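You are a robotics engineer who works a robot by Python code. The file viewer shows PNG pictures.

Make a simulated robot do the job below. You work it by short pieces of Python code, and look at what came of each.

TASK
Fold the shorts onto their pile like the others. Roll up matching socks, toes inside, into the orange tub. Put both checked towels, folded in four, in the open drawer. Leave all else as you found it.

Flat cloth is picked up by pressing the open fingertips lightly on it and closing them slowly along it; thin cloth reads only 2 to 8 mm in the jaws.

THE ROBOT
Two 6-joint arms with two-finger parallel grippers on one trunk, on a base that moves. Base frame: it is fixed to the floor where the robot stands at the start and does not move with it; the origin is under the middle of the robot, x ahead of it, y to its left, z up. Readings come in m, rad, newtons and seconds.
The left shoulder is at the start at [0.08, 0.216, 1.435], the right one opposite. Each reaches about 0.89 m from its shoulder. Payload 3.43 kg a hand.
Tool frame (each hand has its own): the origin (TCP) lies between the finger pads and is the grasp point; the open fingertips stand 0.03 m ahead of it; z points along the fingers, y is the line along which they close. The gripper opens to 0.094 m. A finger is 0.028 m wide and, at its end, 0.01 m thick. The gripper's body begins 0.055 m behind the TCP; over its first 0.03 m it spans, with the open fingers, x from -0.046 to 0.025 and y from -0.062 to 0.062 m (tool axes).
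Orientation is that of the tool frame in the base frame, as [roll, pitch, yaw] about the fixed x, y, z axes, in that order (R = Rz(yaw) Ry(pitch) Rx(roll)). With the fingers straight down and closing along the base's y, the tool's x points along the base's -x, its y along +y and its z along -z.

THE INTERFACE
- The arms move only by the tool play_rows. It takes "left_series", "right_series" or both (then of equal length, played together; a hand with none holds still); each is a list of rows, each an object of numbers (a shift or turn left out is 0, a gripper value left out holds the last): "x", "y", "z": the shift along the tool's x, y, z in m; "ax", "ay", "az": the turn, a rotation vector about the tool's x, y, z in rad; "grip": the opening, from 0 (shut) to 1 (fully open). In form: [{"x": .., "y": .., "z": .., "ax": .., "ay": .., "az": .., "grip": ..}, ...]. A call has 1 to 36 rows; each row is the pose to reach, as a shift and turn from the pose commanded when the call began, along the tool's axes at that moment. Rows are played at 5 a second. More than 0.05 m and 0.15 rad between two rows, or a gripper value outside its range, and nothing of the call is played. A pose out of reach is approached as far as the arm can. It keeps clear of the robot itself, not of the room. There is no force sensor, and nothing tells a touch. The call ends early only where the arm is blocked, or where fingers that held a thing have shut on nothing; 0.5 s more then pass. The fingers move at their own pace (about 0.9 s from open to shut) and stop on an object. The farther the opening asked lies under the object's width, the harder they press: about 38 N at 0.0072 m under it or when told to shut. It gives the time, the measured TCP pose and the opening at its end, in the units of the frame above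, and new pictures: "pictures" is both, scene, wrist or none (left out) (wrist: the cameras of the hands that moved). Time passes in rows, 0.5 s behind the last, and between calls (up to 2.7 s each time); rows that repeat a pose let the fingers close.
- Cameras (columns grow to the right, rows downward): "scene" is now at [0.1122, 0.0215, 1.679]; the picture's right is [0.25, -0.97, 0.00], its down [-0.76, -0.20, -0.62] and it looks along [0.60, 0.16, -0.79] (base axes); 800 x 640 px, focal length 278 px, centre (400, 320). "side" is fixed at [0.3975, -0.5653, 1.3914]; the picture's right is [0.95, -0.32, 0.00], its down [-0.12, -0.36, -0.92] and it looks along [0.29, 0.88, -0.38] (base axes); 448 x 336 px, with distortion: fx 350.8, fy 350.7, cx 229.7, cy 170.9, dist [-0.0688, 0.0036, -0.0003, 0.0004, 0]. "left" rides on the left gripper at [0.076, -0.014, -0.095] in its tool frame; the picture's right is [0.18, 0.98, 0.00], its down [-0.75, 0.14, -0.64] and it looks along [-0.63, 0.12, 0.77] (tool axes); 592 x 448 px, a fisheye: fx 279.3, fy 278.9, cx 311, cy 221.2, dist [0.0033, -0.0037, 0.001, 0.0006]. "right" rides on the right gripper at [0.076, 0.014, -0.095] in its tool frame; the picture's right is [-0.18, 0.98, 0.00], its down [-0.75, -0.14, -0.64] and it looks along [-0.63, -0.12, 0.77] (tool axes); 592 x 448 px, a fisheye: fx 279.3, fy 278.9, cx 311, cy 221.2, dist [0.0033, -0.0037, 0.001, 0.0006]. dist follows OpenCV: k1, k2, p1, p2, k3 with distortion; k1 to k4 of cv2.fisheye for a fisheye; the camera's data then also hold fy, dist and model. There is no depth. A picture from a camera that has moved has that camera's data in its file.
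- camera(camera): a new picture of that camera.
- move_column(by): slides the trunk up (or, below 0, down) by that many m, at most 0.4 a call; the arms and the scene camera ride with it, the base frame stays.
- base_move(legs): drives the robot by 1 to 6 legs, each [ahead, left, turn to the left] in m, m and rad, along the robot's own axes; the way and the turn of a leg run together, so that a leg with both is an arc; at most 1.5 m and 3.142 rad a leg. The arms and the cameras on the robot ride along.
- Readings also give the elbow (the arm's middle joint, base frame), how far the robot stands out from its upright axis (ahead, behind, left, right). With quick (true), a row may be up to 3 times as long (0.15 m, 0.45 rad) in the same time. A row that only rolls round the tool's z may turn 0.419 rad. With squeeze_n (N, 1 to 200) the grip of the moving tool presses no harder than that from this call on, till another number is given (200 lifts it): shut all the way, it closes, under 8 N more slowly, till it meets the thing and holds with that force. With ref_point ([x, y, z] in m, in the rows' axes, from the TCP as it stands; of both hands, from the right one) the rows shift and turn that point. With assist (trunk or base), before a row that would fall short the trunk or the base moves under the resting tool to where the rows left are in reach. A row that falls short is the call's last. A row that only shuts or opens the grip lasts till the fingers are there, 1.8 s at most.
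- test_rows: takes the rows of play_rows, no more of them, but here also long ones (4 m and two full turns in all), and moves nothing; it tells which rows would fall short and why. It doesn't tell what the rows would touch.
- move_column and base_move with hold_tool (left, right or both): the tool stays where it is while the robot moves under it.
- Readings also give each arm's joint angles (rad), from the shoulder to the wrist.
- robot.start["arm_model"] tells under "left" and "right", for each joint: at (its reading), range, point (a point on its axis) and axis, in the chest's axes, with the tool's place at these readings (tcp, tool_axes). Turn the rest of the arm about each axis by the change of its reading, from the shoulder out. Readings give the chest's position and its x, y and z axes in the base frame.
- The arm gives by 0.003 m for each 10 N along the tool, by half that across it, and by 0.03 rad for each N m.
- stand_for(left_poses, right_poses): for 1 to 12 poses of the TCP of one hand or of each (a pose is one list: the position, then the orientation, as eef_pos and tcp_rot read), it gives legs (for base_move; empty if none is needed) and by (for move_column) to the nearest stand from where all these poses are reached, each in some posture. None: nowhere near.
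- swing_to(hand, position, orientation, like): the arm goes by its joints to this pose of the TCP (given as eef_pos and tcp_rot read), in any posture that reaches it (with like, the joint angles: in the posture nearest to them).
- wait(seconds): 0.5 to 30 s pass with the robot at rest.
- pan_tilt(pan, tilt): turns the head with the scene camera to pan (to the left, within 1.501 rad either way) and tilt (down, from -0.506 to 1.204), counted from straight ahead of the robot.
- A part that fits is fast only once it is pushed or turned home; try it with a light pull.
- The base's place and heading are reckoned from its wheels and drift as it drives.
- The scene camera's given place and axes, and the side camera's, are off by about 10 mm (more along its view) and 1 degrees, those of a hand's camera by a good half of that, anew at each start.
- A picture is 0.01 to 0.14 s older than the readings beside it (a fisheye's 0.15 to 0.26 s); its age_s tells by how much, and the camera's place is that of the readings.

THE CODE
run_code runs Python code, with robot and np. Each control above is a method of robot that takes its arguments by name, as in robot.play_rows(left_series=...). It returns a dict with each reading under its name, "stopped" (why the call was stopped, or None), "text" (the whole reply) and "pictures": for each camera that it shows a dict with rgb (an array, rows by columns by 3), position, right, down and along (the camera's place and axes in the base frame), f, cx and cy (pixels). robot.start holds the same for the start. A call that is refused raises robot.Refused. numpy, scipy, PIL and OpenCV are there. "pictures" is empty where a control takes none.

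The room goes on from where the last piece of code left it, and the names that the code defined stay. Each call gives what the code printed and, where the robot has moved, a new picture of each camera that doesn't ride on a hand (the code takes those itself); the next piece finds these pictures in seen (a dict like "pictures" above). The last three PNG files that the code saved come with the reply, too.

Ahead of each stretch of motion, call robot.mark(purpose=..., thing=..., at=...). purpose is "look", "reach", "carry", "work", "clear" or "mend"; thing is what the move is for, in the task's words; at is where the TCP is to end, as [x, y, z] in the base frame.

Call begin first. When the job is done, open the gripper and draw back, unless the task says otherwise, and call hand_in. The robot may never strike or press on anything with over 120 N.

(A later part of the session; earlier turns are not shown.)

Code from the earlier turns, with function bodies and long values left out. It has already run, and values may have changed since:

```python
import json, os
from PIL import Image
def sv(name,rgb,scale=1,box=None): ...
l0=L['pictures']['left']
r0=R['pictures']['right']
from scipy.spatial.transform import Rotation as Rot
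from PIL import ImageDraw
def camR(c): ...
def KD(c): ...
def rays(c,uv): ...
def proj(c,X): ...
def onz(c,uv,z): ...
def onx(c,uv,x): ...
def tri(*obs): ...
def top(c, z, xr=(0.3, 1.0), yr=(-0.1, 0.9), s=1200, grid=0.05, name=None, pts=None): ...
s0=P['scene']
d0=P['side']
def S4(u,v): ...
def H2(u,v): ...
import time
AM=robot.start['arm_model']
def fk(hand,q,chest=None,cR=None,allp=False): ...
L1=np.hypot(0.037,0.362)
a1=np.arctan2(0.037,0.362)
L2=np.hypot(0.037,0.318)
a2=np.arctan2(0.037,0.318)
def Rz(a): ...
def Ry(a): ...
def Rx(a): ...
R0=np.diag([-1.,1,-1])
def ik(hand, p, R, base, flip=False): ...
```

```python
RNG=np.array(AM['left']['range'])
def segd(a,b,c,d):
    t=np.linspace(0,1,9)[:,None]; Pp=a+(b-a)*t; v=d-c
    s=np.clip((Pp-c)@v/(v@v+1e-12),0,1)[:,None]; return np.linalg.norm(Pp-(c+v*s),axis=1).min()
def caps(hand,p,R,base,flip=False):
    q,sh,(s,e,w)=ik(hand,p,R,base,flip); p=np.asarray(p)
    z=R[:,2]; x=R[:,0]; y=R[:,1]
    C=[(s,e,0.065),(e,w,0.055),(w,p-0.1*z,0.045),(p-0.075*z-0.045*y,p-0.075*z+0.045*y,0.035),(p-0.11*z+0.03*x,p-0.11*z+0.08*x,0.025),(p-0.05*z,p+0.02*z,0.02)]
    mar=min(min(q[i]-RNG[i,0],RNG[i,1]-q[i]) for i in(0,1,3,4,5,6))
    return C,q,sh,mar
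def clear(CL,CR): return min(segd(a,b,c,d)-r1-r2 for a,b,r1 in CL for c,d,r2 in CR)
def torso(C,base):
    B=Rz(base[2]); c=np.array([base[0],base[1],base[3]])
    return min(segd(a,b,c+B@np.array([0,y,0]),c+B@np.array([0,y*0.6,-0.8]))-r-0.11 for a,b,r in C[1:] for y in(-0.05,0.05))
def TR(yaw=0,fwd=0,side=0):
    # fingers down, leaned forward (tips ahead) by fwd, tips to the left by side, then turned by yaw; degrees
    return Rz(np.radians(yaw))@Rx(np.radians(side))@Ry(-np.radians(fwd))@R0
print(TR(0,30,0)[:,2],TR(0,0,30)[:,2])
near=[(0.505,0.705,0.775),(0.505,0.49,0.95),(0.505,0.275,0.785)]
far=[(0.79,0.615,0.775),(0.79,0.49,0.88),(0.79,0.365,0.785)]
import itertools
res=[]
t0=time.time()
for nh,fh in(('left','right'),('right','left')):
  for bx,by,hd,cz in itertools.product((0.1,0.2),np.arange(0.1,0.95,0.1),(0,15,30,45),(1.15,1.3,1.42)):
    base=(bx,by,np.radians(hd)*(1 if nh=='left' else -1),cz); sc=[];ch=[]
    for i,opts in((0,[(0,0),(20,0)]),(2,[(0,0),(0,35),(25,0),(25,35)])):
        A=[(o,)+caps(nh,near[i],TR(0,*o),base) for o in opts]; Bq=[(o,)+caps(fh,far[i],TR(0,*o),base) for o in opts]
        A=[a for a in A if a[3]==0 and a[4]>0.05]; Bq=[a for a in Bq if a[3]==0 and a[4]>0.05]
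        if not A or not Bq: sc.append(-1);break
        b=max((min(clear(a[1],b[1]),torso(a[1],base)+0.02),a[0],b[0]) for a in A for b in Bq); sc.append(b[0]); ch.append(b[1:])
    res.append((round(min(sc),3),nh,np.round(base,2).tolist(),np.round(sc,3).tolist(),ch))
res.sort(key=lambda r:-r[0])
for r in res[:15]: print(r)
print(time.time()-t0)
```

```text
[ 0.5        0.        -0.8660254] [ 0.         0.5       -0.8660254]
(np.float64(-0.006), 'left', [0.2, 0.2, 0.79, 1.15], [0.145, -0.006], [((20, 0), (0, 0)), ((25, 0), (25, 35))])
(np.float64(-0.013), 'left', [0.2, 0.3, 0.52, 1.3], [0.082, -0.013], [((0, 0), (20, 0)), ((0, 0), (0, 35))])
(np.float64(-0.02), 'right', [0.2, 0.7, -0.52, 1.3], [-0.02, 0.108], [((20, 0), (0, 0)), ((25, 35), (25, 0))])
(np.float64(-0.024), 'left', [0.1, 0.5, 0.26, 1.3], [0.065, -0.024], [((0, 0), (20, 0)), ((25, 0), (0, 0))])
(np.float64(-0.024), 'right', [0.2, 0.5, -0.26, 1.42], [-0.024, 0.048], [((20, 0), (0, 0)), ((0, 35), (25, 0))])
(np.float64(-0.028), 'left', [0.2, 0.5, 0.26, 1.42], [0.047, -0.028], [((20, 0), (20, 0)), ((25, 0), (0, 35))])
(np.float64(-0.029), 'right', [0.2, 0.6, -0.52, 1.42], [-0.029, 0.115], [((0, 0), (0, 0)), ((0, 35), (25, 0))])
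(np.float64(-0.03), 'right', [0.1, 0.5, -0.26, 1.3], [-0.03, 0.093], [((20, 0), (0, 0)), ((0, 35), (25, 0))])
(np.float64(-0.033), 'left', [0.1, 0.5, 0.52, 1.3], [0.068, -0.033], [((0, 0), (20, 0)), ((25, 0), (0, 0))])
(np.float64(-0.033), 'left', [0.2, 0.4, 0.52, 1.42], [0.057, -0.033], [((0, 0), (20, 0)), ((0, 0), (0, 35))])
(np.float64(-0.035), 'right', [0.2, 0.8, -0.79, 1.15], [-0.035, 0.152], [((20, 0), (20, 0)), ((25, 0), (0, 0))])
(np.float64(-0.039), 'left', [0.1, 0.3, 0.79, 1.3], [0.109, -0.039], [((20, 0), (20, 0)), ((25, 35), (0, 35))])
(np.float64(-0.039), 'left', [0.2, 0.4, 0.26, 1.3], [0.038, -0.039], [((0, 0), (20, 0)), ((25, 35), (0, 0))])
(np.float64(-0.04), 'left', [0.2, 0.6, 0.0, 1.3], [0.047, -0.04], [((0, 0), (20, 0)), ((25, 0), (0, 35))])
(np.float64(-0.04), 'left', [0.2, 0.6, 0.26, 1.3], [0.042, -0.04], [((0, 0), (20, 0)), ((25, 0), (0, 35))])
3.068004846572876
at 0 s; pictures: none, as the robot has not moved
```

```python
def best2(pl,pr,ol,orr,b3,czs):
    out=(-1,)
    for cz in czs:
        base=b3+(cz,)
        A=[(o,)+caps('left',pl,TR(*o),base) for o in ol]; Bq=[(o,)+caps('right',pr,TR(*o),base) for o in orr]
        A=[a for a in A if a[3]==0 and a[4]>0.05]; Bq=[a for a in Bq if a[3]==0 and a[4]>0.05]
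        for a in A:
            for b in Bq:
                c=min(clear(a[1],b[1]),torso(a[1],base)+0.02,torso(b[1],base)+0.02)
                if c>out[0]: out=(round(float(c),3),cz,a[0],b[0])
    return out
res=[]
for bx,by,hd in itertools.product((0.12,0.16,0.2),(0.4,0.45,0.5,0.55,0.6),(0,10,20)):
    b3=(bx,by,np.radians(hd))
  
    for cz in (1.2,1.25,1.3,1.35):
        a=best2(near[0],far[0],[(0,0,0),(0,15,0)],[(0,0,0),(0,15,0)],b3,[cz])
        b=best2((0.505,0.44,0.83),far[2],[(0,0,0),(0,20,0)],[(0,0,0),(0,0,30),(0,15,30)],b3,[cz])
        _,q,sh,mar=caps('left',near[2],TR(0,0,20),b3+(cz,))
        res.append((min(a[0],b[0]) if sh==0 and mar>0.03 else -1,bx,by,hd,cz,a,b,round(mar,2)))
res.sort(key=lambda r:-r[0])
for r in res[:14]: print(r)
```

```text
(0.028, 0.12, 0.45, 10, 1.25, (0.042, 1.25, (0, 15, 0), (0, 15, 0)), (0.028, 1.25, (0, 20, 0), (0, 0, 30)), np.float64(0.11))
(0.027, 0.12, 0.4, 20, 1.25, (0.083, 1.25, (0, 0, 0), (0, 15, 0)), (0.027, 1.25, (0, 20, 0), (0, 0, 0)), np.float64(0.1))
(0.027, 0.2, 0.5, 0, 1.35, (0.034, 1.35, (0, 0, 0), (0, 15, 0)), (0.027, 1.35, (0, 0, 0), (0, 15, 30)), np.float64(0.38))
(0.026, 0.2, 0.45, 10, 1.35, (0.035, 1.35, (0, 0, 0), (0, 15, 0)), (0.026, 1.35, (0, 0, 0), (0, 0, 0)), np.float64(0.31))
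(0.025, 0.2, 0.4, 20, 1.35, (0.045, 1.35, (0, 0, 0), (0, 15, 0)), (0.025, 1.35, (0, 0, 0), (0, 15, 30)), np.float64(0.28))
(0.023, 0.2, 0.4, 10, 1.3, (0.029, 1.3, (0, 0, 0), (0, 15, 0)), (0.023, 1.3, (0, 20, 0), (0, 0, 0)), np.float64(0.04))
(0.021, 0.16, 0.4, 20, 1.3, (0.06, 1.3, (0, 0, 0), (0, 15, 0)), (0.021, 1.3, (0, 20, 0), (0, 0, 0)), np.float64(0.18))
(0.021, 0.16, 0.45, 20, 1.3, (0.053, 1.3, (0, 0, 0), (0, 0, 0)), (0.021, 1.3, (0, 0, 0), (0, 0, 30)), np.float64(0.32))
(0.021, 0.16, 0.5, 0, 1.25, (0.033, 1.25, (0, 15, 0), (0, 15, 0)), (0.021, 1.25, (0, 20, 0), (0, 15, 30)), np.float64(0.06))
(0.02, 0.16, 0.45, 10, 1.3, (0.043, 1.3, (0, 0, 0), (0, 15, 0)), (0.02, 1.3, (0, 20, 0), (0, 0, 0)), np.float64(0.2))
(0.017, 0.12, 0.45, 20, 1.2, (0.057, 1.2, (0, 15, 0), (0, 15, 0)), (0.017, 1.2, (0, 20, 0), (0, 0, 30)), np.float64(0.06))
(0.016, 0.12, 0.45, 20, 1.25, (0.052, 1.25, (0, 15, 0), (0, 0, 0)), (0.016, 1.25, (0, 20, 0), (0, 15, 30)), np.float64(0.24))
(0.014, 0.2, 0.45, 0, 1.3, (0.014, 1.3, (0, 0, 0), (0, 15, 0)), (0.02, 1.3, (0, 20, 0), (0, 15, 30)), np.float64(0.05))
(0.014, 0.2, 0.45, 20, 1.35, (0.045, 1.35, (0, 0, 0), (0, 15, 0)), (0.014, 1.35, (0, 0, 0), (0, 15, 30)), np.float64(0.44))
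at 0 s; pictures: none, as the robot has not moved
```

```python
from scipy.interpolate import PchipInterpolator, CubicHermiteSpline
ST=dict(robot.start); CMD={}
def meas(h,r=None):
    r=r or ST
    return np.array(r[h+'_eef_pos'],float),Rot.from_euler('xyz',r[h+'_tcp_rot']).as_matrix()
GR={'left':1.0,'right':1.0}
def sync(hands=('left','right')):
    for h in hands: CMD[h]=meas(h)
def upd(r):
    for k,v in r.items():
        if k not in('pictures',): ST[k]=v
    return r
def basenow():
    b=ST['robot x, y, heading']; return (ST['chest position'][0],ST['chest position'][1],b[2],ST['chest position'][2])
def show():
    print('t',ST['time'],'stopped',ST['stopped'],'base',ST['robot x, y, heading'],'chest z',ST['chest position'][2])
    for h in('left','right'):
        p,R=meas(h); e=Rot.from_matrix(R@CMD[h][1].T).as_rotvec()
        print(' ',h,p,'err mm',((p-CMD[h][0])*1000).round(1),'rot err',e.round(3),'w',ST[h+'_gripper_width'],'q',ST[h+'_joint angles'])
def traj(h,keys,start=None):
    # keys: (row, pos or None, R or None, grip or None); smooth through the keys, at rest at both ends
    p,R,g=start if start else (CMD[h][0],CMD[h][1],GR[h])
    T=[0];Ps=[np.array(p,float)];Rs=[R];G=[g]
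    for k in keys:
        k=list(k)+[None]*(4-len(k))
        T.append(k[0]);Ps.append(Ps[-1] if k[1] is None else np.array(k[1],float));Rs.append(Rs[-1] if k[2] is None else k[2]);G.append(G[-1] if k[3] is None else k[3])
    T=np.array(T,float); n=int(round(T[-1])); t=np.arange(1,n+1)
    def sm(Y):
        Y=np.array(Y,float)
        d=PchipInterpolator(T,Y).derivative()(T); d[0]*=0.4; d[-1]*=0.3
        return CubicHermiteSpline(T,Y,d)(t)
    Q=[Rot.from_matrix(r).as_quat() for r in Rs]
    for i in range(1,len(Q)):
        if Q[i]@Q[i-1]<0: Q[i]=-Q[i]
    q=sm(Q); pp=sm(Ps); gg=np.interp(t,T,G)
    return [(pp[i],Rot.from_quat(q[i]).as_matrix(),float(gg[i])) for i in range(n)]
def torows(h,path):
    p0,Rc=CMD[h]; rows=[]
    for p,R,g in path:
        d=Rc.T@(np.asarray(p)-p0); a=Rot.from_matrix(Rc.T@R).as_rotvec()
        rows.append(dict(x=float(d[0]),y=float(d[1]),z=float(d[2]),ax=float(a[0]),ay=float(a[1]),az=float(a[2]),grip=float(np.clip(g,0,1))))
    return rows
def steps(h,path):
    Pp=[CMD[h]]+[(a[0],a[1]) for a in path]
    return round(max(np.linalg.norm(Pp[i+1][0]-Pp[i][0]) for i in range(len(path))),4),round(max(Rot.from_matrix(Pp[i+1][1]@Pp[i][1].T).magnitude() for i in range(len(path))),3)
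def pad(paths):
    n=max(len(p) for p in paths.values())
    return {h:list(p)+[p[-1]]*(n-len(p)) for h,p in paths.items()},n
def check(left=None,right=None,test=True,base=None):
    paths,n=pad({h:p for h,p in(('left',left),('right',right)) if p}); base=base or basenow()
    worst=[9,9,9,0]
    for i in range(n):
        C={}
        for h in('left','right'):
            p,R=(paths[h][i][:2] if h in paths else CMD[h])
            C[h],q,sh,mar=caps(h,p,R,base)
            if h in paths: worst[1]=min(worst[1],torso(C[h],base)); worst[2]=min(worst[2],mar); worst[3]=max(worst[3],sh)
        worst[0]=min(worst[0],clear(C['left'],C['right']))
    print('rows',n,{h:steps(h,p) for h,p in paths.items()},'arms/torso/joint margin/short',np.round(worst,3))
    if test:
        idx=np.unique(np.linspace(0,n-1,min(n,36)).round().astype(int))
        try: print(robot.test_rows(**{h+'_series':torows(h,[p[i] for i in idx]) for h,p in paths.items()})['text'][:700])
        except robot.Refused as e: print('test refused',e)
def go(left=None,right=None,**kw):
    paths,n=pad({h:p for h,p in(('left',left),('right',right)) if p}); t0=time.time()
    m=int(np.ceil(n/36)); cuts=np.linspace(0,n,m+1).round().astype(int)
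    for a,b in zip(cuts[:-1],cuts[1:]):
        r=upd(robot.play_rows(**{h+'_series':torows(h,p[a:b]) for h,p in paths.items()},**kw))
        for h,p in paths.items(): CMD[h]=(np.array(p[b-1][0]),p[b-1][1]); GR[h]=p[b-1][2]
        if r['stopped']:
            print('STOPPED',r['text'][:900]); show(); sync(paths.keys()); return False
    show(); print('wall',round(time.time()-t0,1)); return True
LOG=[]
def pic(name):
    c=robot.camera(camera=name)['pictures'][name]; c=dict(c); c['name']=name; c['t']=ST['time']; c['base']=ST['robot x, y, heading']
    if name in CMD: c['tool']=meas(name); c['w']=ST[name+'_gripper_width']
    LOG.append(c); return c
sync()
for c,nm in((s0,'scene'),(d0,'side'),(l0,'left'),(r0,'right')):
    c['name']=nm;c['t']=0
    if nm in CMD: c['tool']=meas(nm); c['w']=0.094
robot.mark(purpose='reach',thing='shorts',at=[0.73,0.85,0.92])
t0=time.time()
r=upd(robot.base_move(legs=[[0.19,0.51,0]])); print(r['text'],time.time()-t0)
r=upd(robot.move_column(by=-0.085)); sync(); show(); print(time.time()-t0)
s1=pic('scene'); l1=pic('left'); r1=pic('right'); d1=pic('side')
top(s1,0.745,(0.35,1.15),(-0.1,0.9),name='t1.png'); top(r1,0.745,(0.35,1.15),(-0.1,0.9),name='t2.png')
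sv('s.png',s1['rgb'],5,(340,170,560,370))
```

```text
time: 3.7
left_eef_pos: [0.7312, 0.8523, 0.9986]
left_tcp_rot: [-3.14, -0.002, 3.14]
left_gripper_width: 0.094
left_joint angles: [0.269, 0.382, 0.0, 1.597, 0.0, -1.979, -0.269]
left_elbow: [0.435, 0.77, 1.113]
right_eef_pos: [0.7803, 0.4546, 0.9993]
right_tcp_rot: [-3.14, 0.0, 3.14]
right_gripper_width: 0.094
right_joint angles: [-0.305, 0.541, 0.0, 1.337, 0.0, -1.878, 0.305]
right_elbow: [0.48, 0.36, 1.144]
trunk travel left (down, up): [-0.767, 0.073]
robot x, y, heading: [0.1913, 0.5106, -0.001]
stands out: [0.64, 0.39, 0.4, 0.36]
chest position: [0.1928, 0.5117, 1.4352]
chest axes: [[1.0, -0.0014, -0.0008], [0.0013, 1.0, -0.0012], [0.0008, 0.0012, 1.0]]
head pan, tilt: [0.255, 0.906] 2.9592878818511963
t 5.3 stopped None base [0.1913, 0.5105, -0.001] chest z 1.3505
  left [0.7308 0.8509 0.915 ] err mm [0. 0. 0.] rot err [0. 0. 0.] w 0.094 q [0.269, 0.382, 0.0, 1.597, 0.0, -1.979, -0.269]
  right [0.7798 0.4532 0.9151] err mm [0. 0. 0.] rot err [0. 0. 0.] w 0.094 q [-0.305, 0.541, 0.0, 1.337, 0.0, -1.878, 0.305]
4.114847183227539
at 5 s; pictures: scene, side, t1.png, t2.png, s.png
```

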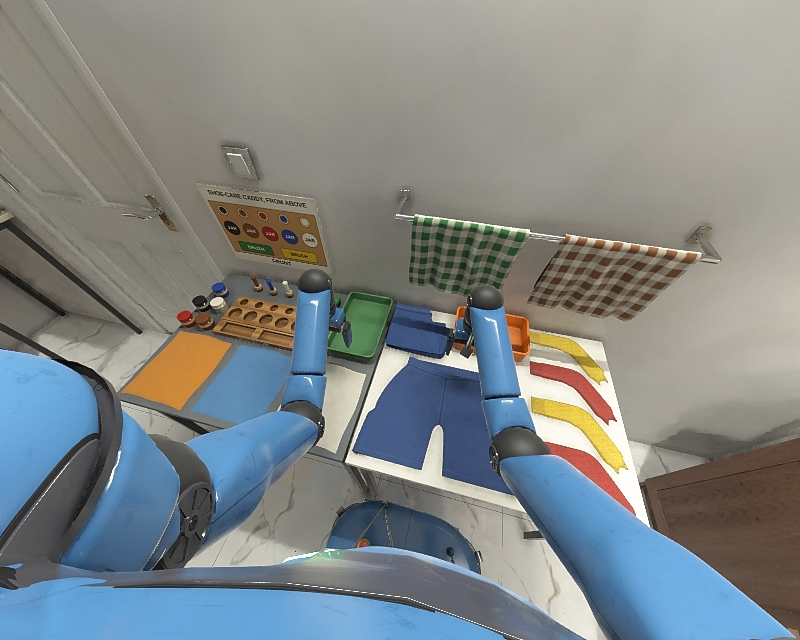

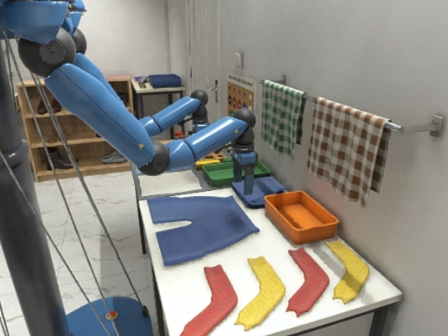

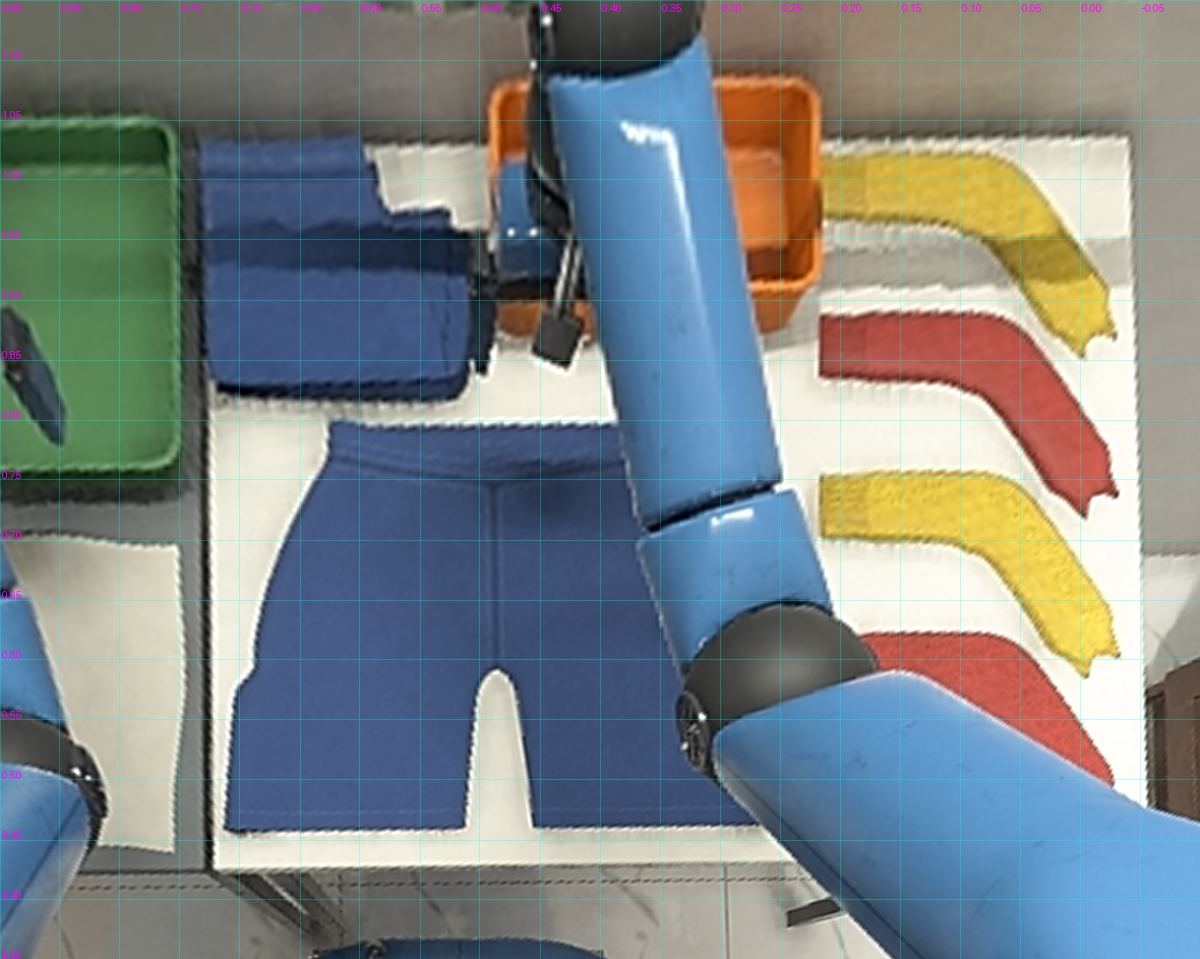

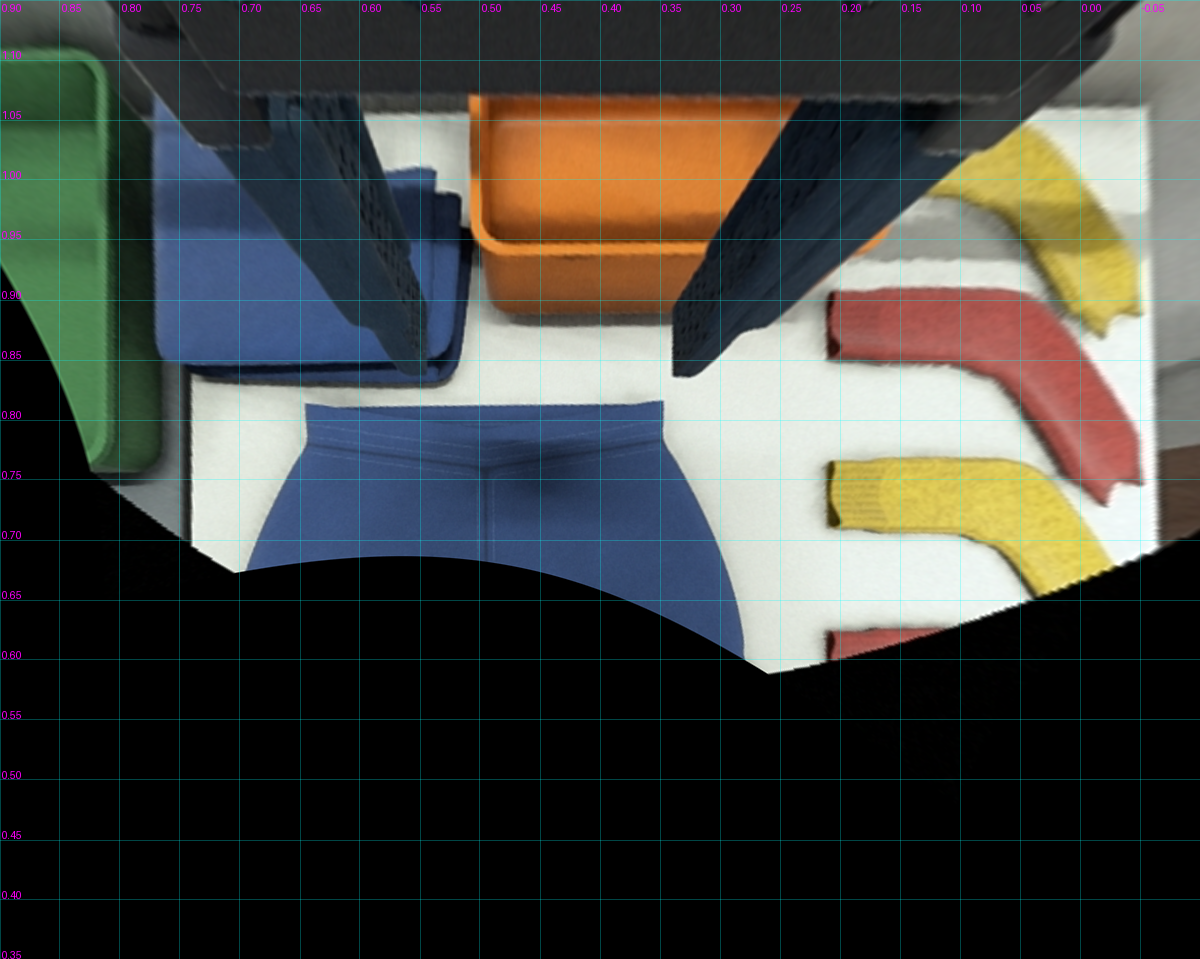

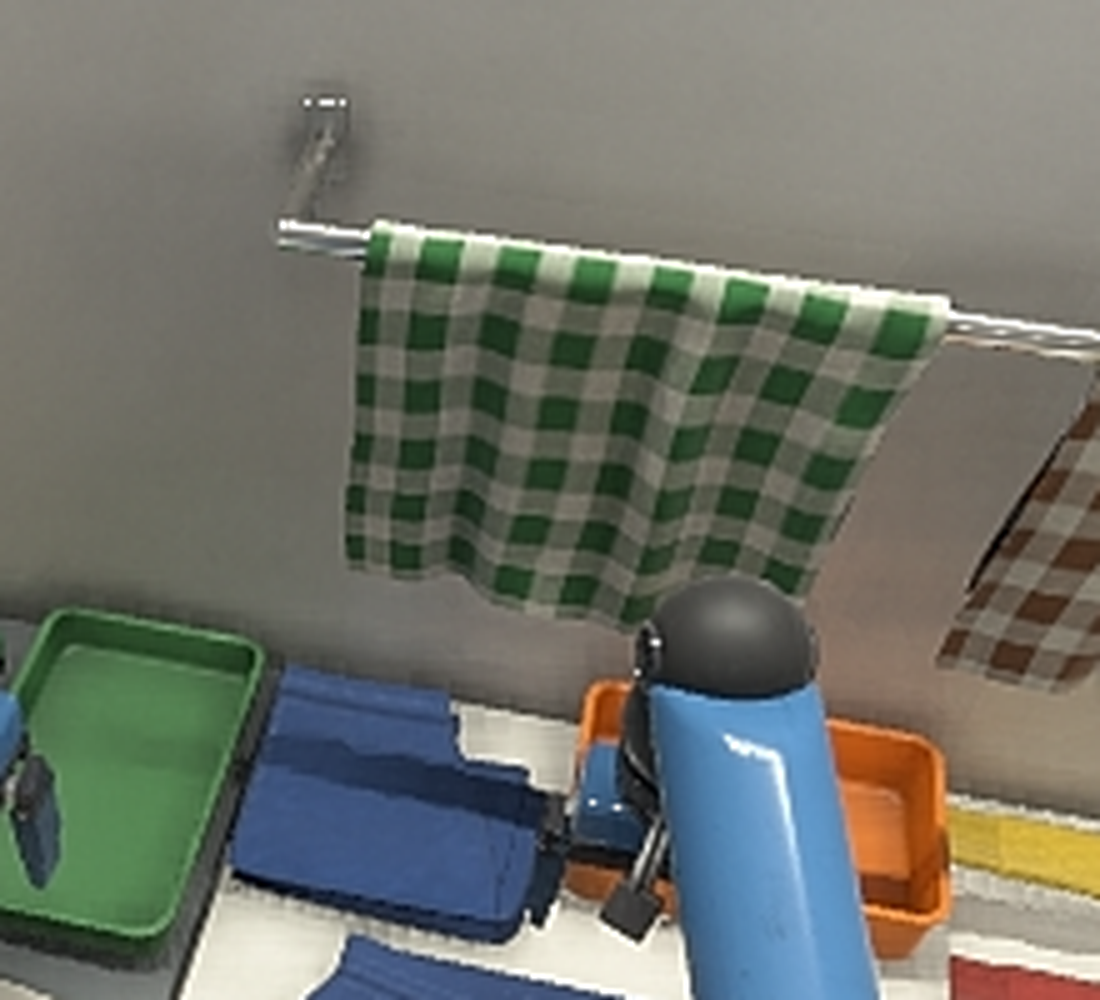

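```python
sv('r.png',r1['rgb'],2.4); sv('l.png',l1['rgb'],2.4); sv('d.png',d1['rgb'],10,(215,160,315,230))
```

```text
at 5 s; pictures: r.png, l.png, d.png
```

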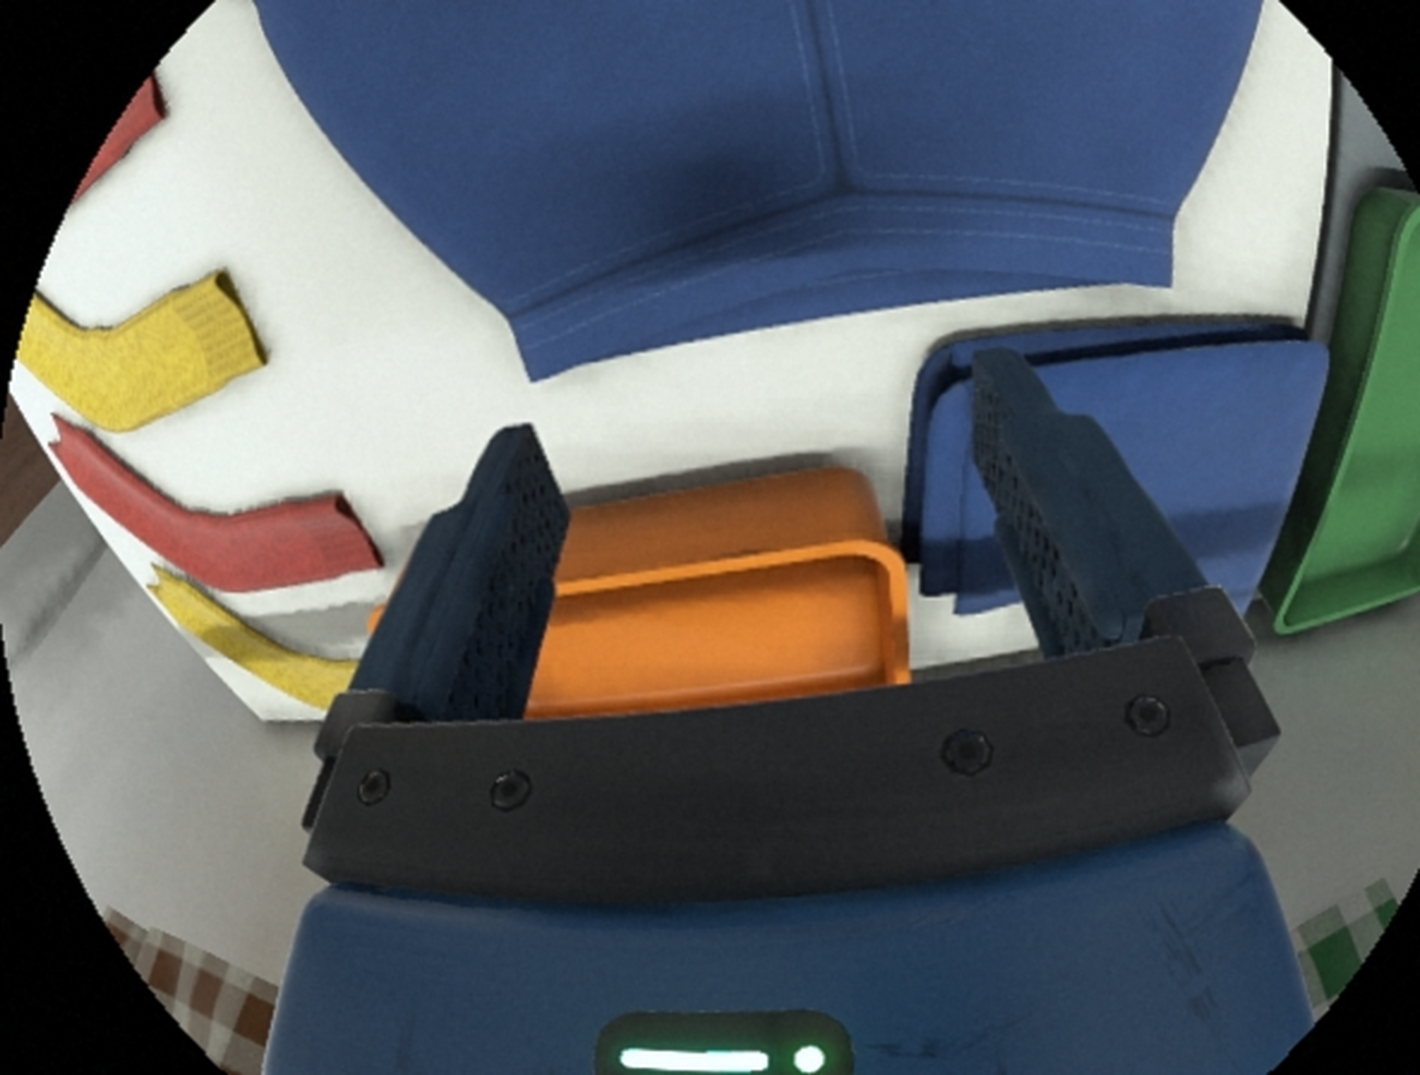

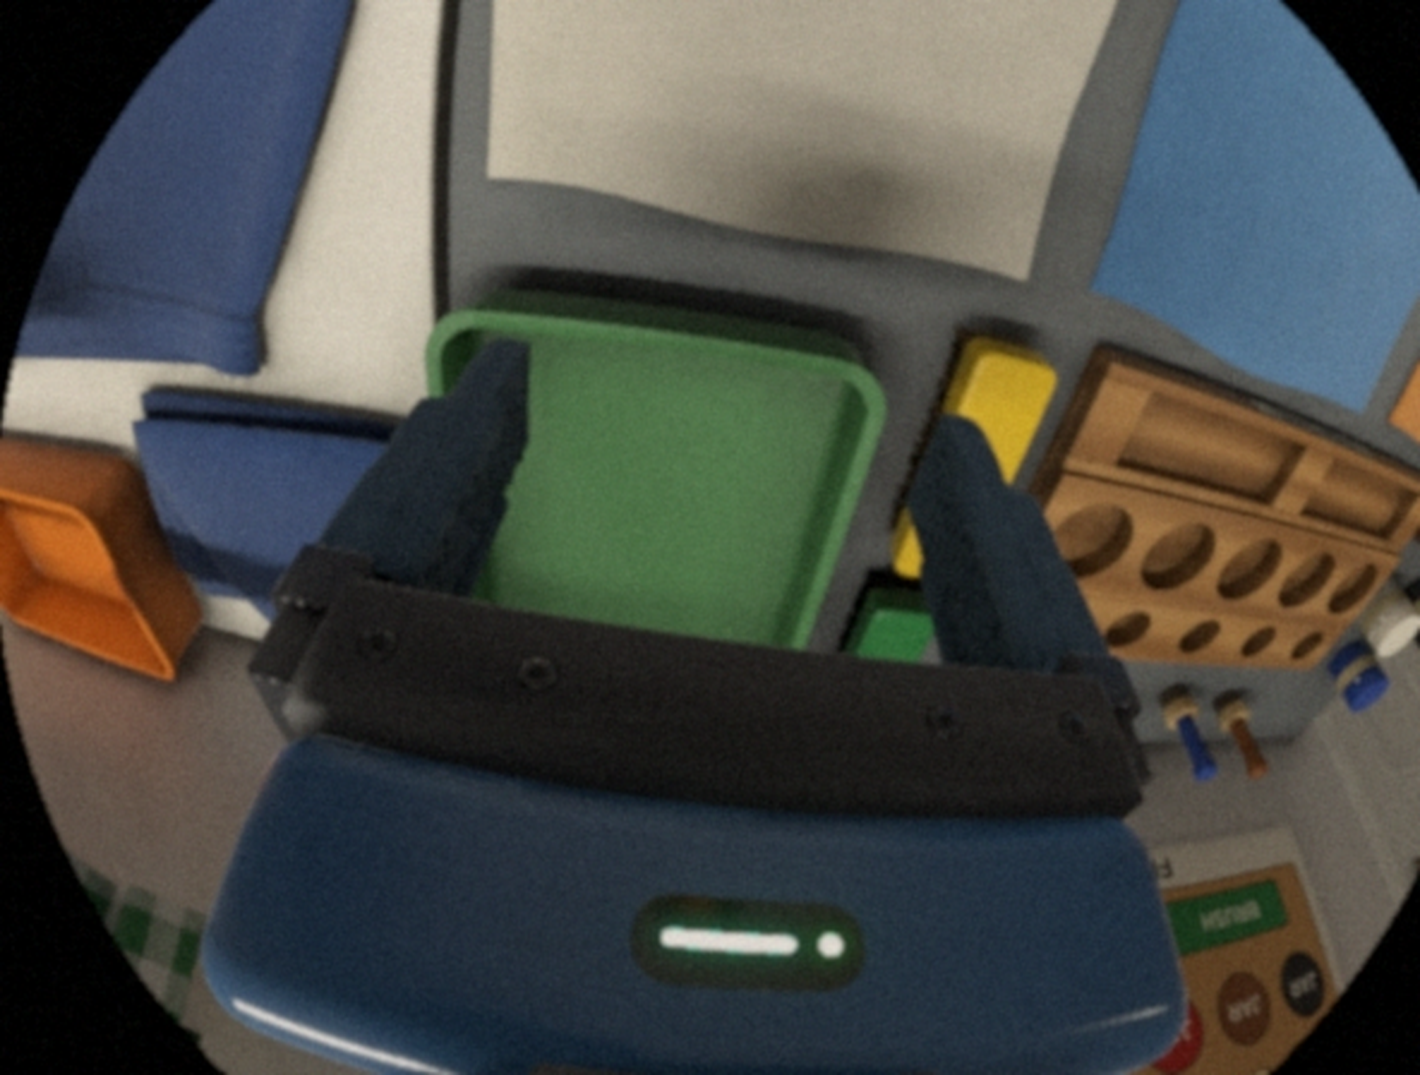

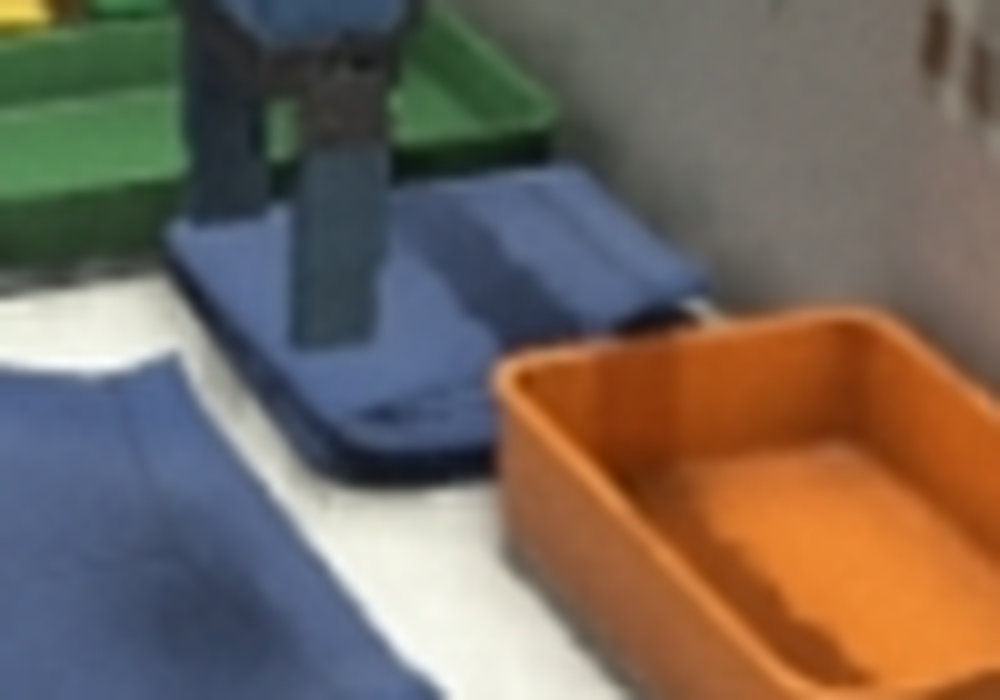

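```python
def tips(c,w=None):
    p,R=c['tool']; w=(c['w'] if w is None else w)/2
    T=np.array([[0.014,-w,0.03],[-0.014,-w,0.03],[0.014,-w-0.01,0.03],[0.014,w,0.03],[-0.014,w,0.03],[0.014,w+0.01,0.03]])
    return p+T@R.T
def crop(c,box,s,pts=None,gamma=1.0):
    a=np.asarray(c['rgb']).astype(float)/255
    im=Image.fromarray((a**gamma*255).astype(np.uint8)).crop(box); im=im.resize((int(im.width*s),int(im.height*s)),Image.BICUBIC)
    if pts is not None:
        d=ImageDraw.Draw(im)
        for u,v in pts:
            a,b=(u+.5-box[0])*s,(v+.5-box[1])*s; d.ellipse([a-3,b-3,a+3,b+3],outline=(255,0,0))
    return im
def cat(ims,name,vert=False):
    W=max(i.width for i in ims) if vert else sum(i.width for i in ims); H=sum(i.height for i in ims) if vert else max(i.height for i in ims)
    o=Image.new('RGB',(W,H)); k=0
    for i in ims:
        o.paste(i,(0,k) if vert else (k,0)); k+=i.height if vert else i.width
    o.save(name)
print(proj(r0,tips(r0)).round(1),proj(l1,tips(l1)).round(1))
cat([crop(r0,(180,160,260,240),8,proj(r0,tips(r0)),0.6),crop(r0,(380,130,460,210),8,proj(r0,tips(r0)),0.6)],'r.png')
cat([crop(l1,(170,125,250,205),8,proj(l1,tips(l1)),0.6),crop(l1,(360,160,440,240),8,proj(l1,tips(l1)),0.6)],'l.png')
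crop(r1,(360,120,560,280),7,None,0.7).save('s.png')
```

```text
[[217.7 175.5]
 [235.  215.7]
 [201.6 179.1]
 [397.3 145.1]
 [398.  190.9]
 [416.1 143. ]] [[224.6 144.5]
 [223.9 190. ]
 [205.9 142.5]
 [402.5 174.1]
 [385.6 214. ]
 [418.5 177.6]]
at 5 s; pictures: r.png, l.png, s.png
```

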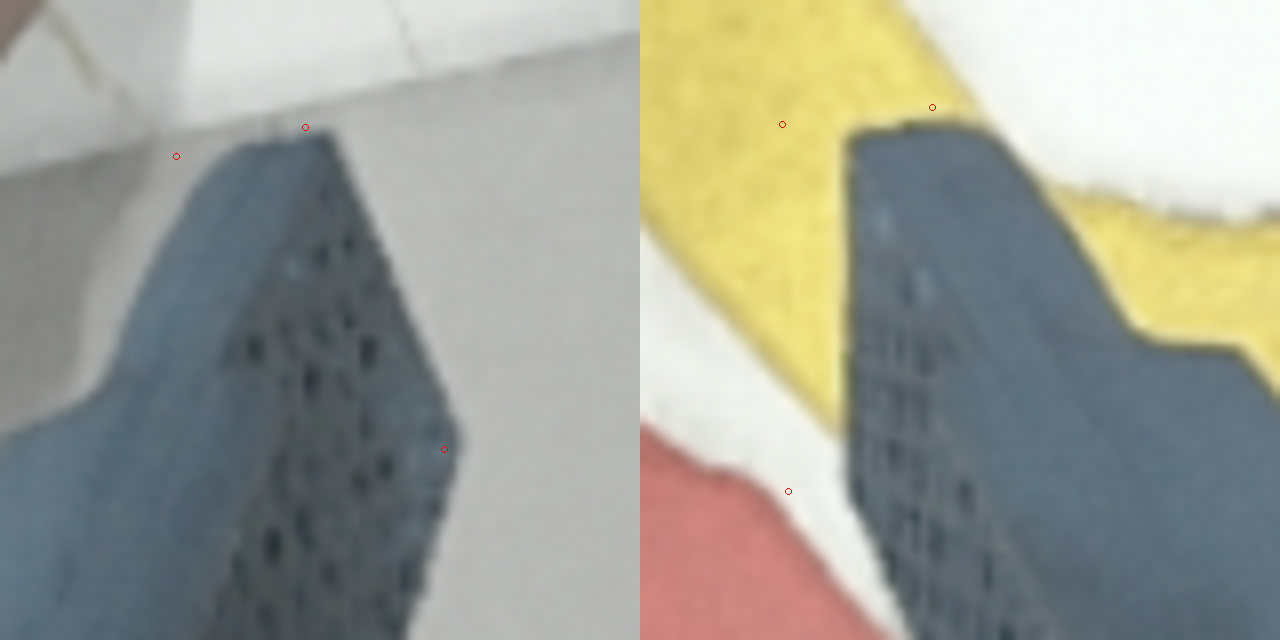

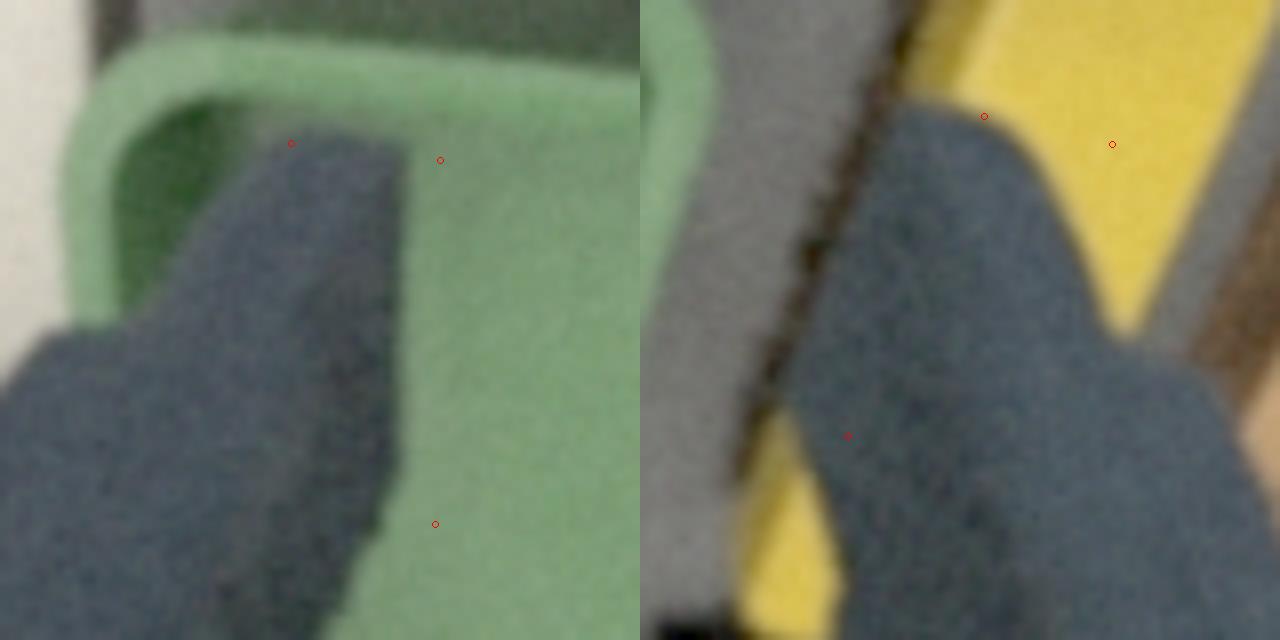

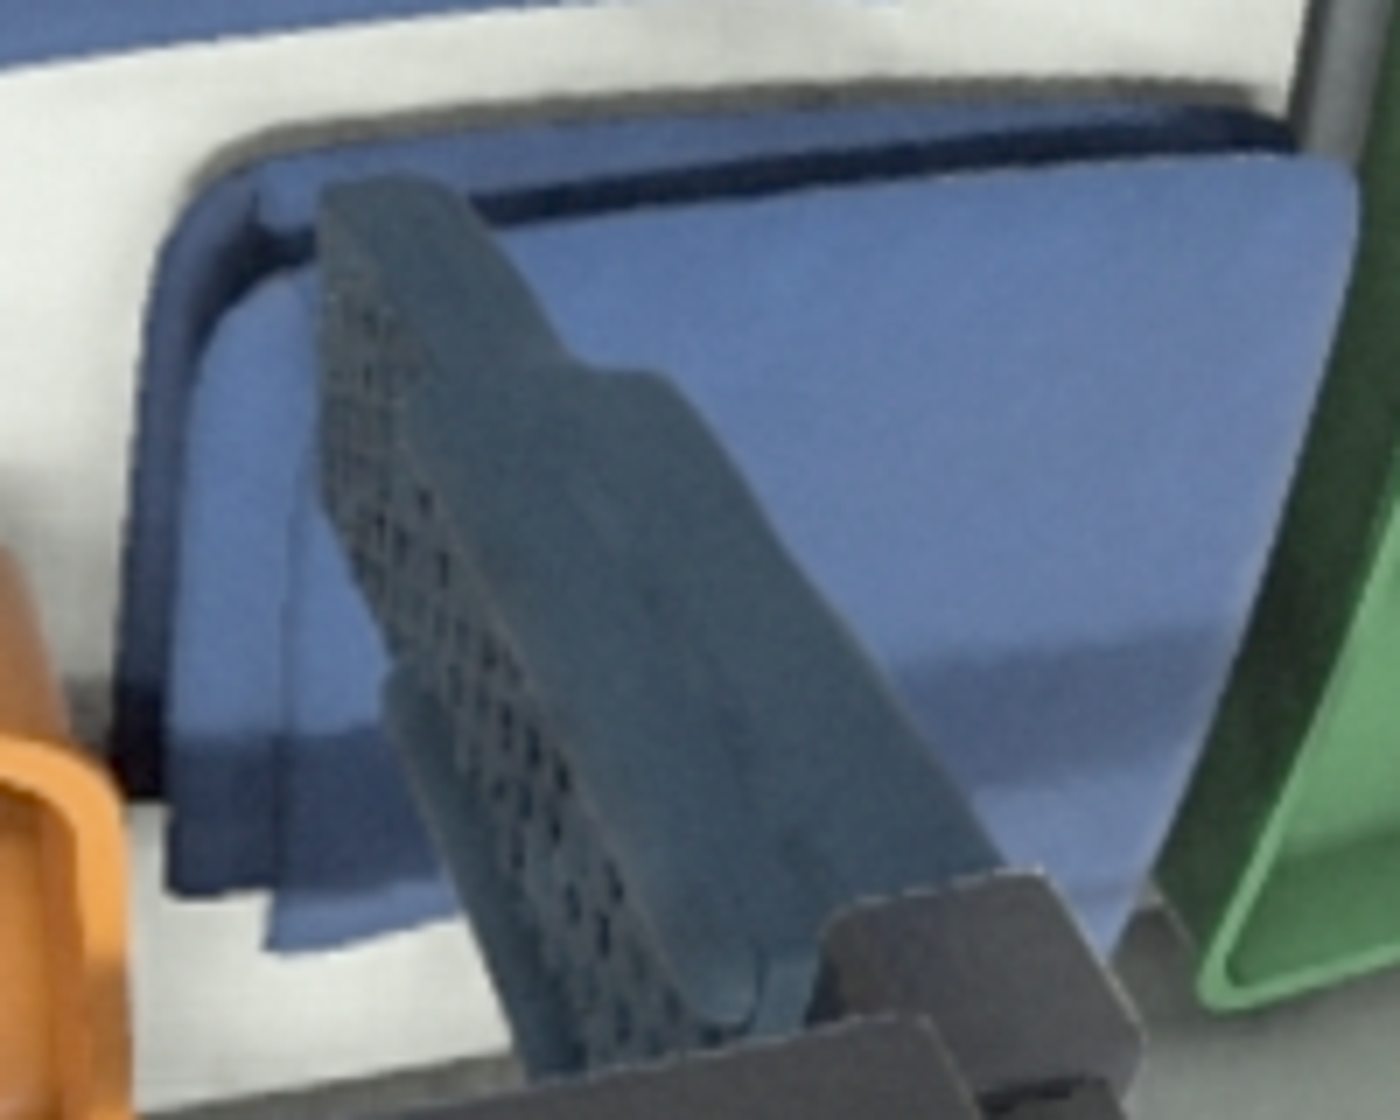

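```python
from scipy.optimize import least_squares
CAL={k:np.zeros(6) for k in('scene','side','left','right')}
def cal(c,x=None,boff=None):
    x=CAL[c['name']] if x is None else x
    R=camR(c); U,_,Vt=np.linalg.svd(R); R=U@Vt
    p=c['position']+R@x[:3]; R=R@Rot.from_rotvec(x[3:]).as_matrix()
    if boff is not None and c['name']!='side':
        b=np.array([c['base'][0],c['base'][1],0]); Q=Rz(boff[2]); p=Q@(p-b)+b+np.array([boff[0],boff[1],0]); R=Q@R
    o=dict(c); o.update(position=p,right=R[:,0],down=R[:,1],along=R[:,2]); return o
def TV(c,u,v): return proj(c,[[1.15-v/1200,0.9-u/1200,0.745]])[0]
def Hs(u,v,s): return ((u+.5)/s-.5,(v+.5)/s-.5)
F={ # name: (height above table, obs)
'tnr':(0,[(s0,TV(s0,1133,858)),(l0,TV(l0,1137,837))]),
'tfr':(0,[(s0,TV(s0,1123,143)),(d0,TV(d0,1121,113)),(s1,TV(s1,1128,137)),(r1,TV(r1,1148,107))]),
'tnl':(0,[(s0,TV(s0,204,864)),(l0,TV(l0,210,841)),(s1,TV(s1,215,868))]),
'r1l':(.004,[(s0,TV(s0,1072,836)),(l0,TV(l0,1078,819))]),
'r1r':(.004,[(s0,TV(s0,1103,816)),(l0,TV(l0,1113,800))]),
'y1l':(.004,[(s0,TV(s0,1073,677)),(l0,TV(l0,1080,658)),(d0,TV(d0,1062,658)),(s1,TV(s1,1085,676)),(r0,H2(735,178))]),
'y1r':(.004,[(s0,TV(s0,1102,656)),(l0,TV(l0,1113,638)),(d0,TV(d0,1092,637)),(s1,TV(s1,1119,656)),(r0,H2(694,208))]),
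'r2l':(.004,[(s0,TV(s0,1075,519)),(l0,TV(l0,1081,500)),(d0,TV(d0,1062,497)),(s1,TV(s1,1085,516)),(r1,TV(r1,1106,505)),(r0,H2(751,359))]),
'r2r':(.004,[(l0,TV(l0,1114,478)),(d0,TV(d0,1092,475)),(s1,TV(s1,1119,495)),(r1,TV(r1,1142,484)),(r0,H2(714,385))]),
'y2l':(.004,[(s0,TV(s0,1073,360)),(d0,TV(d0,1065,337)),(s1,TV(s1,1082,356)),(r1,TV(r1,1101,337)),(r0,H2(752,489))]),
'y2r':(.004,[(s0,TV(s0,1103,338)),(d0,TV(d0,1096,316)),(s1,TV(s1,1116,337)),(r1,TV(r1,1141,314)),(r0,H2(724,508))]),
'wr':(.006,[(s0,TV(s0,647,418)),(l0,TV(l0,660,390)),(r1,TV(r1,663,401)),(r0,H2(1098,394)),(d0,(258.5,231.5))]),
'wl':(.006,[(s1,TV(s1,331,421)),(r1,TV(r1,306,404)),(l1,Hs(258,372,2.4)),(d0,(232.1,195.1))]),
'hlo':(.004,[(s0,TV(s0,213,825)),(l0,TV(l0,214,806)),(s1,TV(s1,226,831))]),
'hli':(.004,[(l0,TV(l0,461,805)),(s1,TV(s1,465,829))]),
'hri':(.004,[(l0,TV(l0,528,803)),(s1,TV(s1,533,827))]),
'hro':(.004,[(s0,TV(s0,754,820)),(l0,TV(l0,768,802))]),
'cr':(.004,[(l0,TV(l0,494,644)),(s1,TV(s1,497,670))]),
'rail':(None,[(s0,S4(1045,230)),(d0,(402,129)),(s1,(718.5,261))]),
}
FT=[(r0,[0,1,3,4],[(220.75,175.75),(237.5,214.1),(405.25,146.4),(405.5,190.75)]),(l1,[0,1,3,4],[(220.75,142.6),(219.75,184.5),(392,172.25),(377.6,208.9)])]
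names=list(CAL)
def BA(F,FT,extra=None,verbose=True):
    X0=np.array([tri(*o)[0] for _,o in F.values()])
    def res(v):
        C=dict(zip(names,v[:24].reshape(4,6))); bo=v[24:27]; zt=v[27]; X=v[28:].reshape(-1,3); r=[]
        cache={}
        for (dz,obs),x in zip(F.values(),X):
            for c,uv in obs:
                # the frame is that of the second stand: the first stand's pictures get the offset
                if id(c) not in cache: cache[id(c)]=cal(c,C[c['name']],bo if c['t']==0 else None)
                r+=list((proj(cache[id(c)],x)[0]-uv)/0.6)
            if dz is not None: r.append((x[2]-zt-dz)/0.002)
        for c,idx,uv in FT: r+=list(((proj(cal(c,C[c['name']]),tips(c)[idx])-uv)/1.0).ravel())
        for k in names:
            s=0.01 if k in('scene','side') else 0.006
            r+=list(C[k][:3]/s)+list(C[k][3:]/(s*1.75))
        r+=list(bo/[0.005,0.005,0.005])
        if extra: r+=extra(C,zt)
        return np.array(r)
    v=np.r_[np.zeros(27),0.745,X0.ravel()]
    o=least_squares(res,v,loss='soft_l1',x_scale=0.01); v=o.x
    sd=np.sqrt(np.diag(np.linalg.inv(o.jac.T@o.jac)))
    for i,k in enumerate(names): CAL[k]=v[6*i:6*i+6]; print(k,(CAL[k]*1000).round(1),(sd[6*i:6*i+6]*1000).round(1))
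    print('boff',v[24:27].round(4),'table',v[27].round(4),sd[27].round(4),'rms',np.sqrt(np.mean(o.fun**2)).round(2))
    if verbose:
        for k,x in zip(F,v[28:].reshape(-1,3)): print(k,x.round(4))
    return v
for c in (s0,l0,r0,d0): c['base']=[-0.0019,-0.0015,0.001]
v=BA(F,FT); ZT=v[27]
```

```text
scene [ 0.1  1.2 13.7 15.4  5.5 -4.5] [3.2 4.6 3.3 4.9 3.1 2.9]
side [-2.9  0.7 11.5  2.8  3.6 -4.7] [5.6 5.3 5.4 5.5 5.  5.8]
left [  5.7   3.3  -5.8   2.1  -7.6 -11.9] [0.7 0.9 1.  4.7 3.7 3. ]
right [ -2.7  -2.1   3.6 -10.4  -0.9  -3. ] [0.6 0.9 0.8 5.3 3.3 2.7]
boff [ 0.002  -0.0002  0.0038] table 0.7586 0.0016 rms 0.54
tnr [ 0.454  -0.0428  0.7588]
tfr [ 1.0474 -0.0343  0.7585]
tnl [0.4448 0.7147 0.7577]
r1l [0.4687 0.0091 0.7617]
r1r [ 0.4846 -0.0177  0.7633]
y1l [0.6007 0.0088 0.7617]
y1r [ 0.6165 -0.0175  0.763 ]
r2l [0.7305 0.009  0.7619]
r2r [ 0.7475 -0.0179  0.763 ]
y2l [0.8627 0.0076 0.7605]
y2r [ 0.8787 -0.0186  0.7628]
wr [0.8085 0.3544 0.7653]
wl [0.8039 0.6227 0.7687]
hlo [0.4735 0.705  0.7631]
hli [0.4757 0.5117 0.7619]
hri [0.4776 0.4576 0.7626]
hro [0.4803 0.2647 0.7631]
cr [0.6051 0.4861 0.7624]
rail [ 0.9492 -0.018   1.1996]
at 5 s; pictures: none, as the robot has not moved
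```

```python
b=basenow()
for cz in(1.35,1.32,1.29):
  for f in(0,5,10):
    base=b[:3]+(cz,)
    A=caps('left',(0.505,0.68,0.788),TR(0,0,0),base); B=caps('right',(0.785,0.605,0.788),TR(0,f,0),base)
    print(cz,f,A[1].round(2),round(A[3],2),B[1].round(2),round(B[2],3),round(clear(A[0],B[0]),3),round(torso(A[0],base),3))
top(cal(s1),ZT,(0.4,0.9),(0.2,0.8),s=2000,name='t1.png');top(cal(l0,boff=v[24:27]),ZT+.003,(0.4,0.9),(0.2,0.8),s=2000,name='t2.png');top(cal(l1),ZT+.003,(0.6,1.1),(0.4,1.0),s=2000,name='t3.png');
```

```text
1.35 0 [-0.19 -0.33  0.    2.01  0.   -1.68  0.19] 0.33 [-0.54  0.93  0.    0.22 -0.   -1.15  0.54] 0.019 0.123 0.021
1.35 5 [-0.19 -0.33  0.    2.01  0.   -1.68  0.19] 0.33 [-0.56  0.92  0.    0.22 -0.05 -1.06  0.58] 0.006 0.114 0.021
1.35 10 [-0.19 -0.33  0.    2.01  0.   -1.68  0.19] 0.33 [-0.58  0.75  0.    0.55 -0.1  -1.16  0.61] 0 0.095 0.021
1.32 0 [-0.19 -0.33  0.    2.1   0.   -1.77  0.19] 0.23 [-0.54  0.94  0.    0.28 -0.   -1.22  0.54] 0.004 0.118 0.021
1.32 5 [-0.19 -0.33  0.    2.1   0.   -1.77  0.19] 0.23 [-0.56  0.77  0.    0.61 -0.05 -1.31  0.57] 0 0.1 0.021
1.32 10 [-0.19 -0.33  0.    2.1   0.   -1.77  0.19] 0.23 [-0.58  0.69  0.    0.76 -0.1  -1.31  0.59] 0 0.089 0.021
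1.29 0 [-0.19 -0.31  0.    2.19  0.   -1.87  0.19] 0.14 [-0.54  0.82  0.    0.63 -0.   -1.44  0.54] 0 0.105 0.021
1.29 5 [-0.19 -0.31  0.    2.19  0.   -1.87  0.19] 0.14 [-0.56  0.73  0.    0.79 -0.05 -1.45  0.56] 0 0.095 0.021
1.29 10 [-0.19 -0.31  0.    2.19  0.   -1.87  0.19] 0.14 [-0.58  0.66  0.    0.9  -0.1  -1.42  0.58] 0 0.087 0.021
at 5 s; pictures: t1.png, t2.png, t3.png
```

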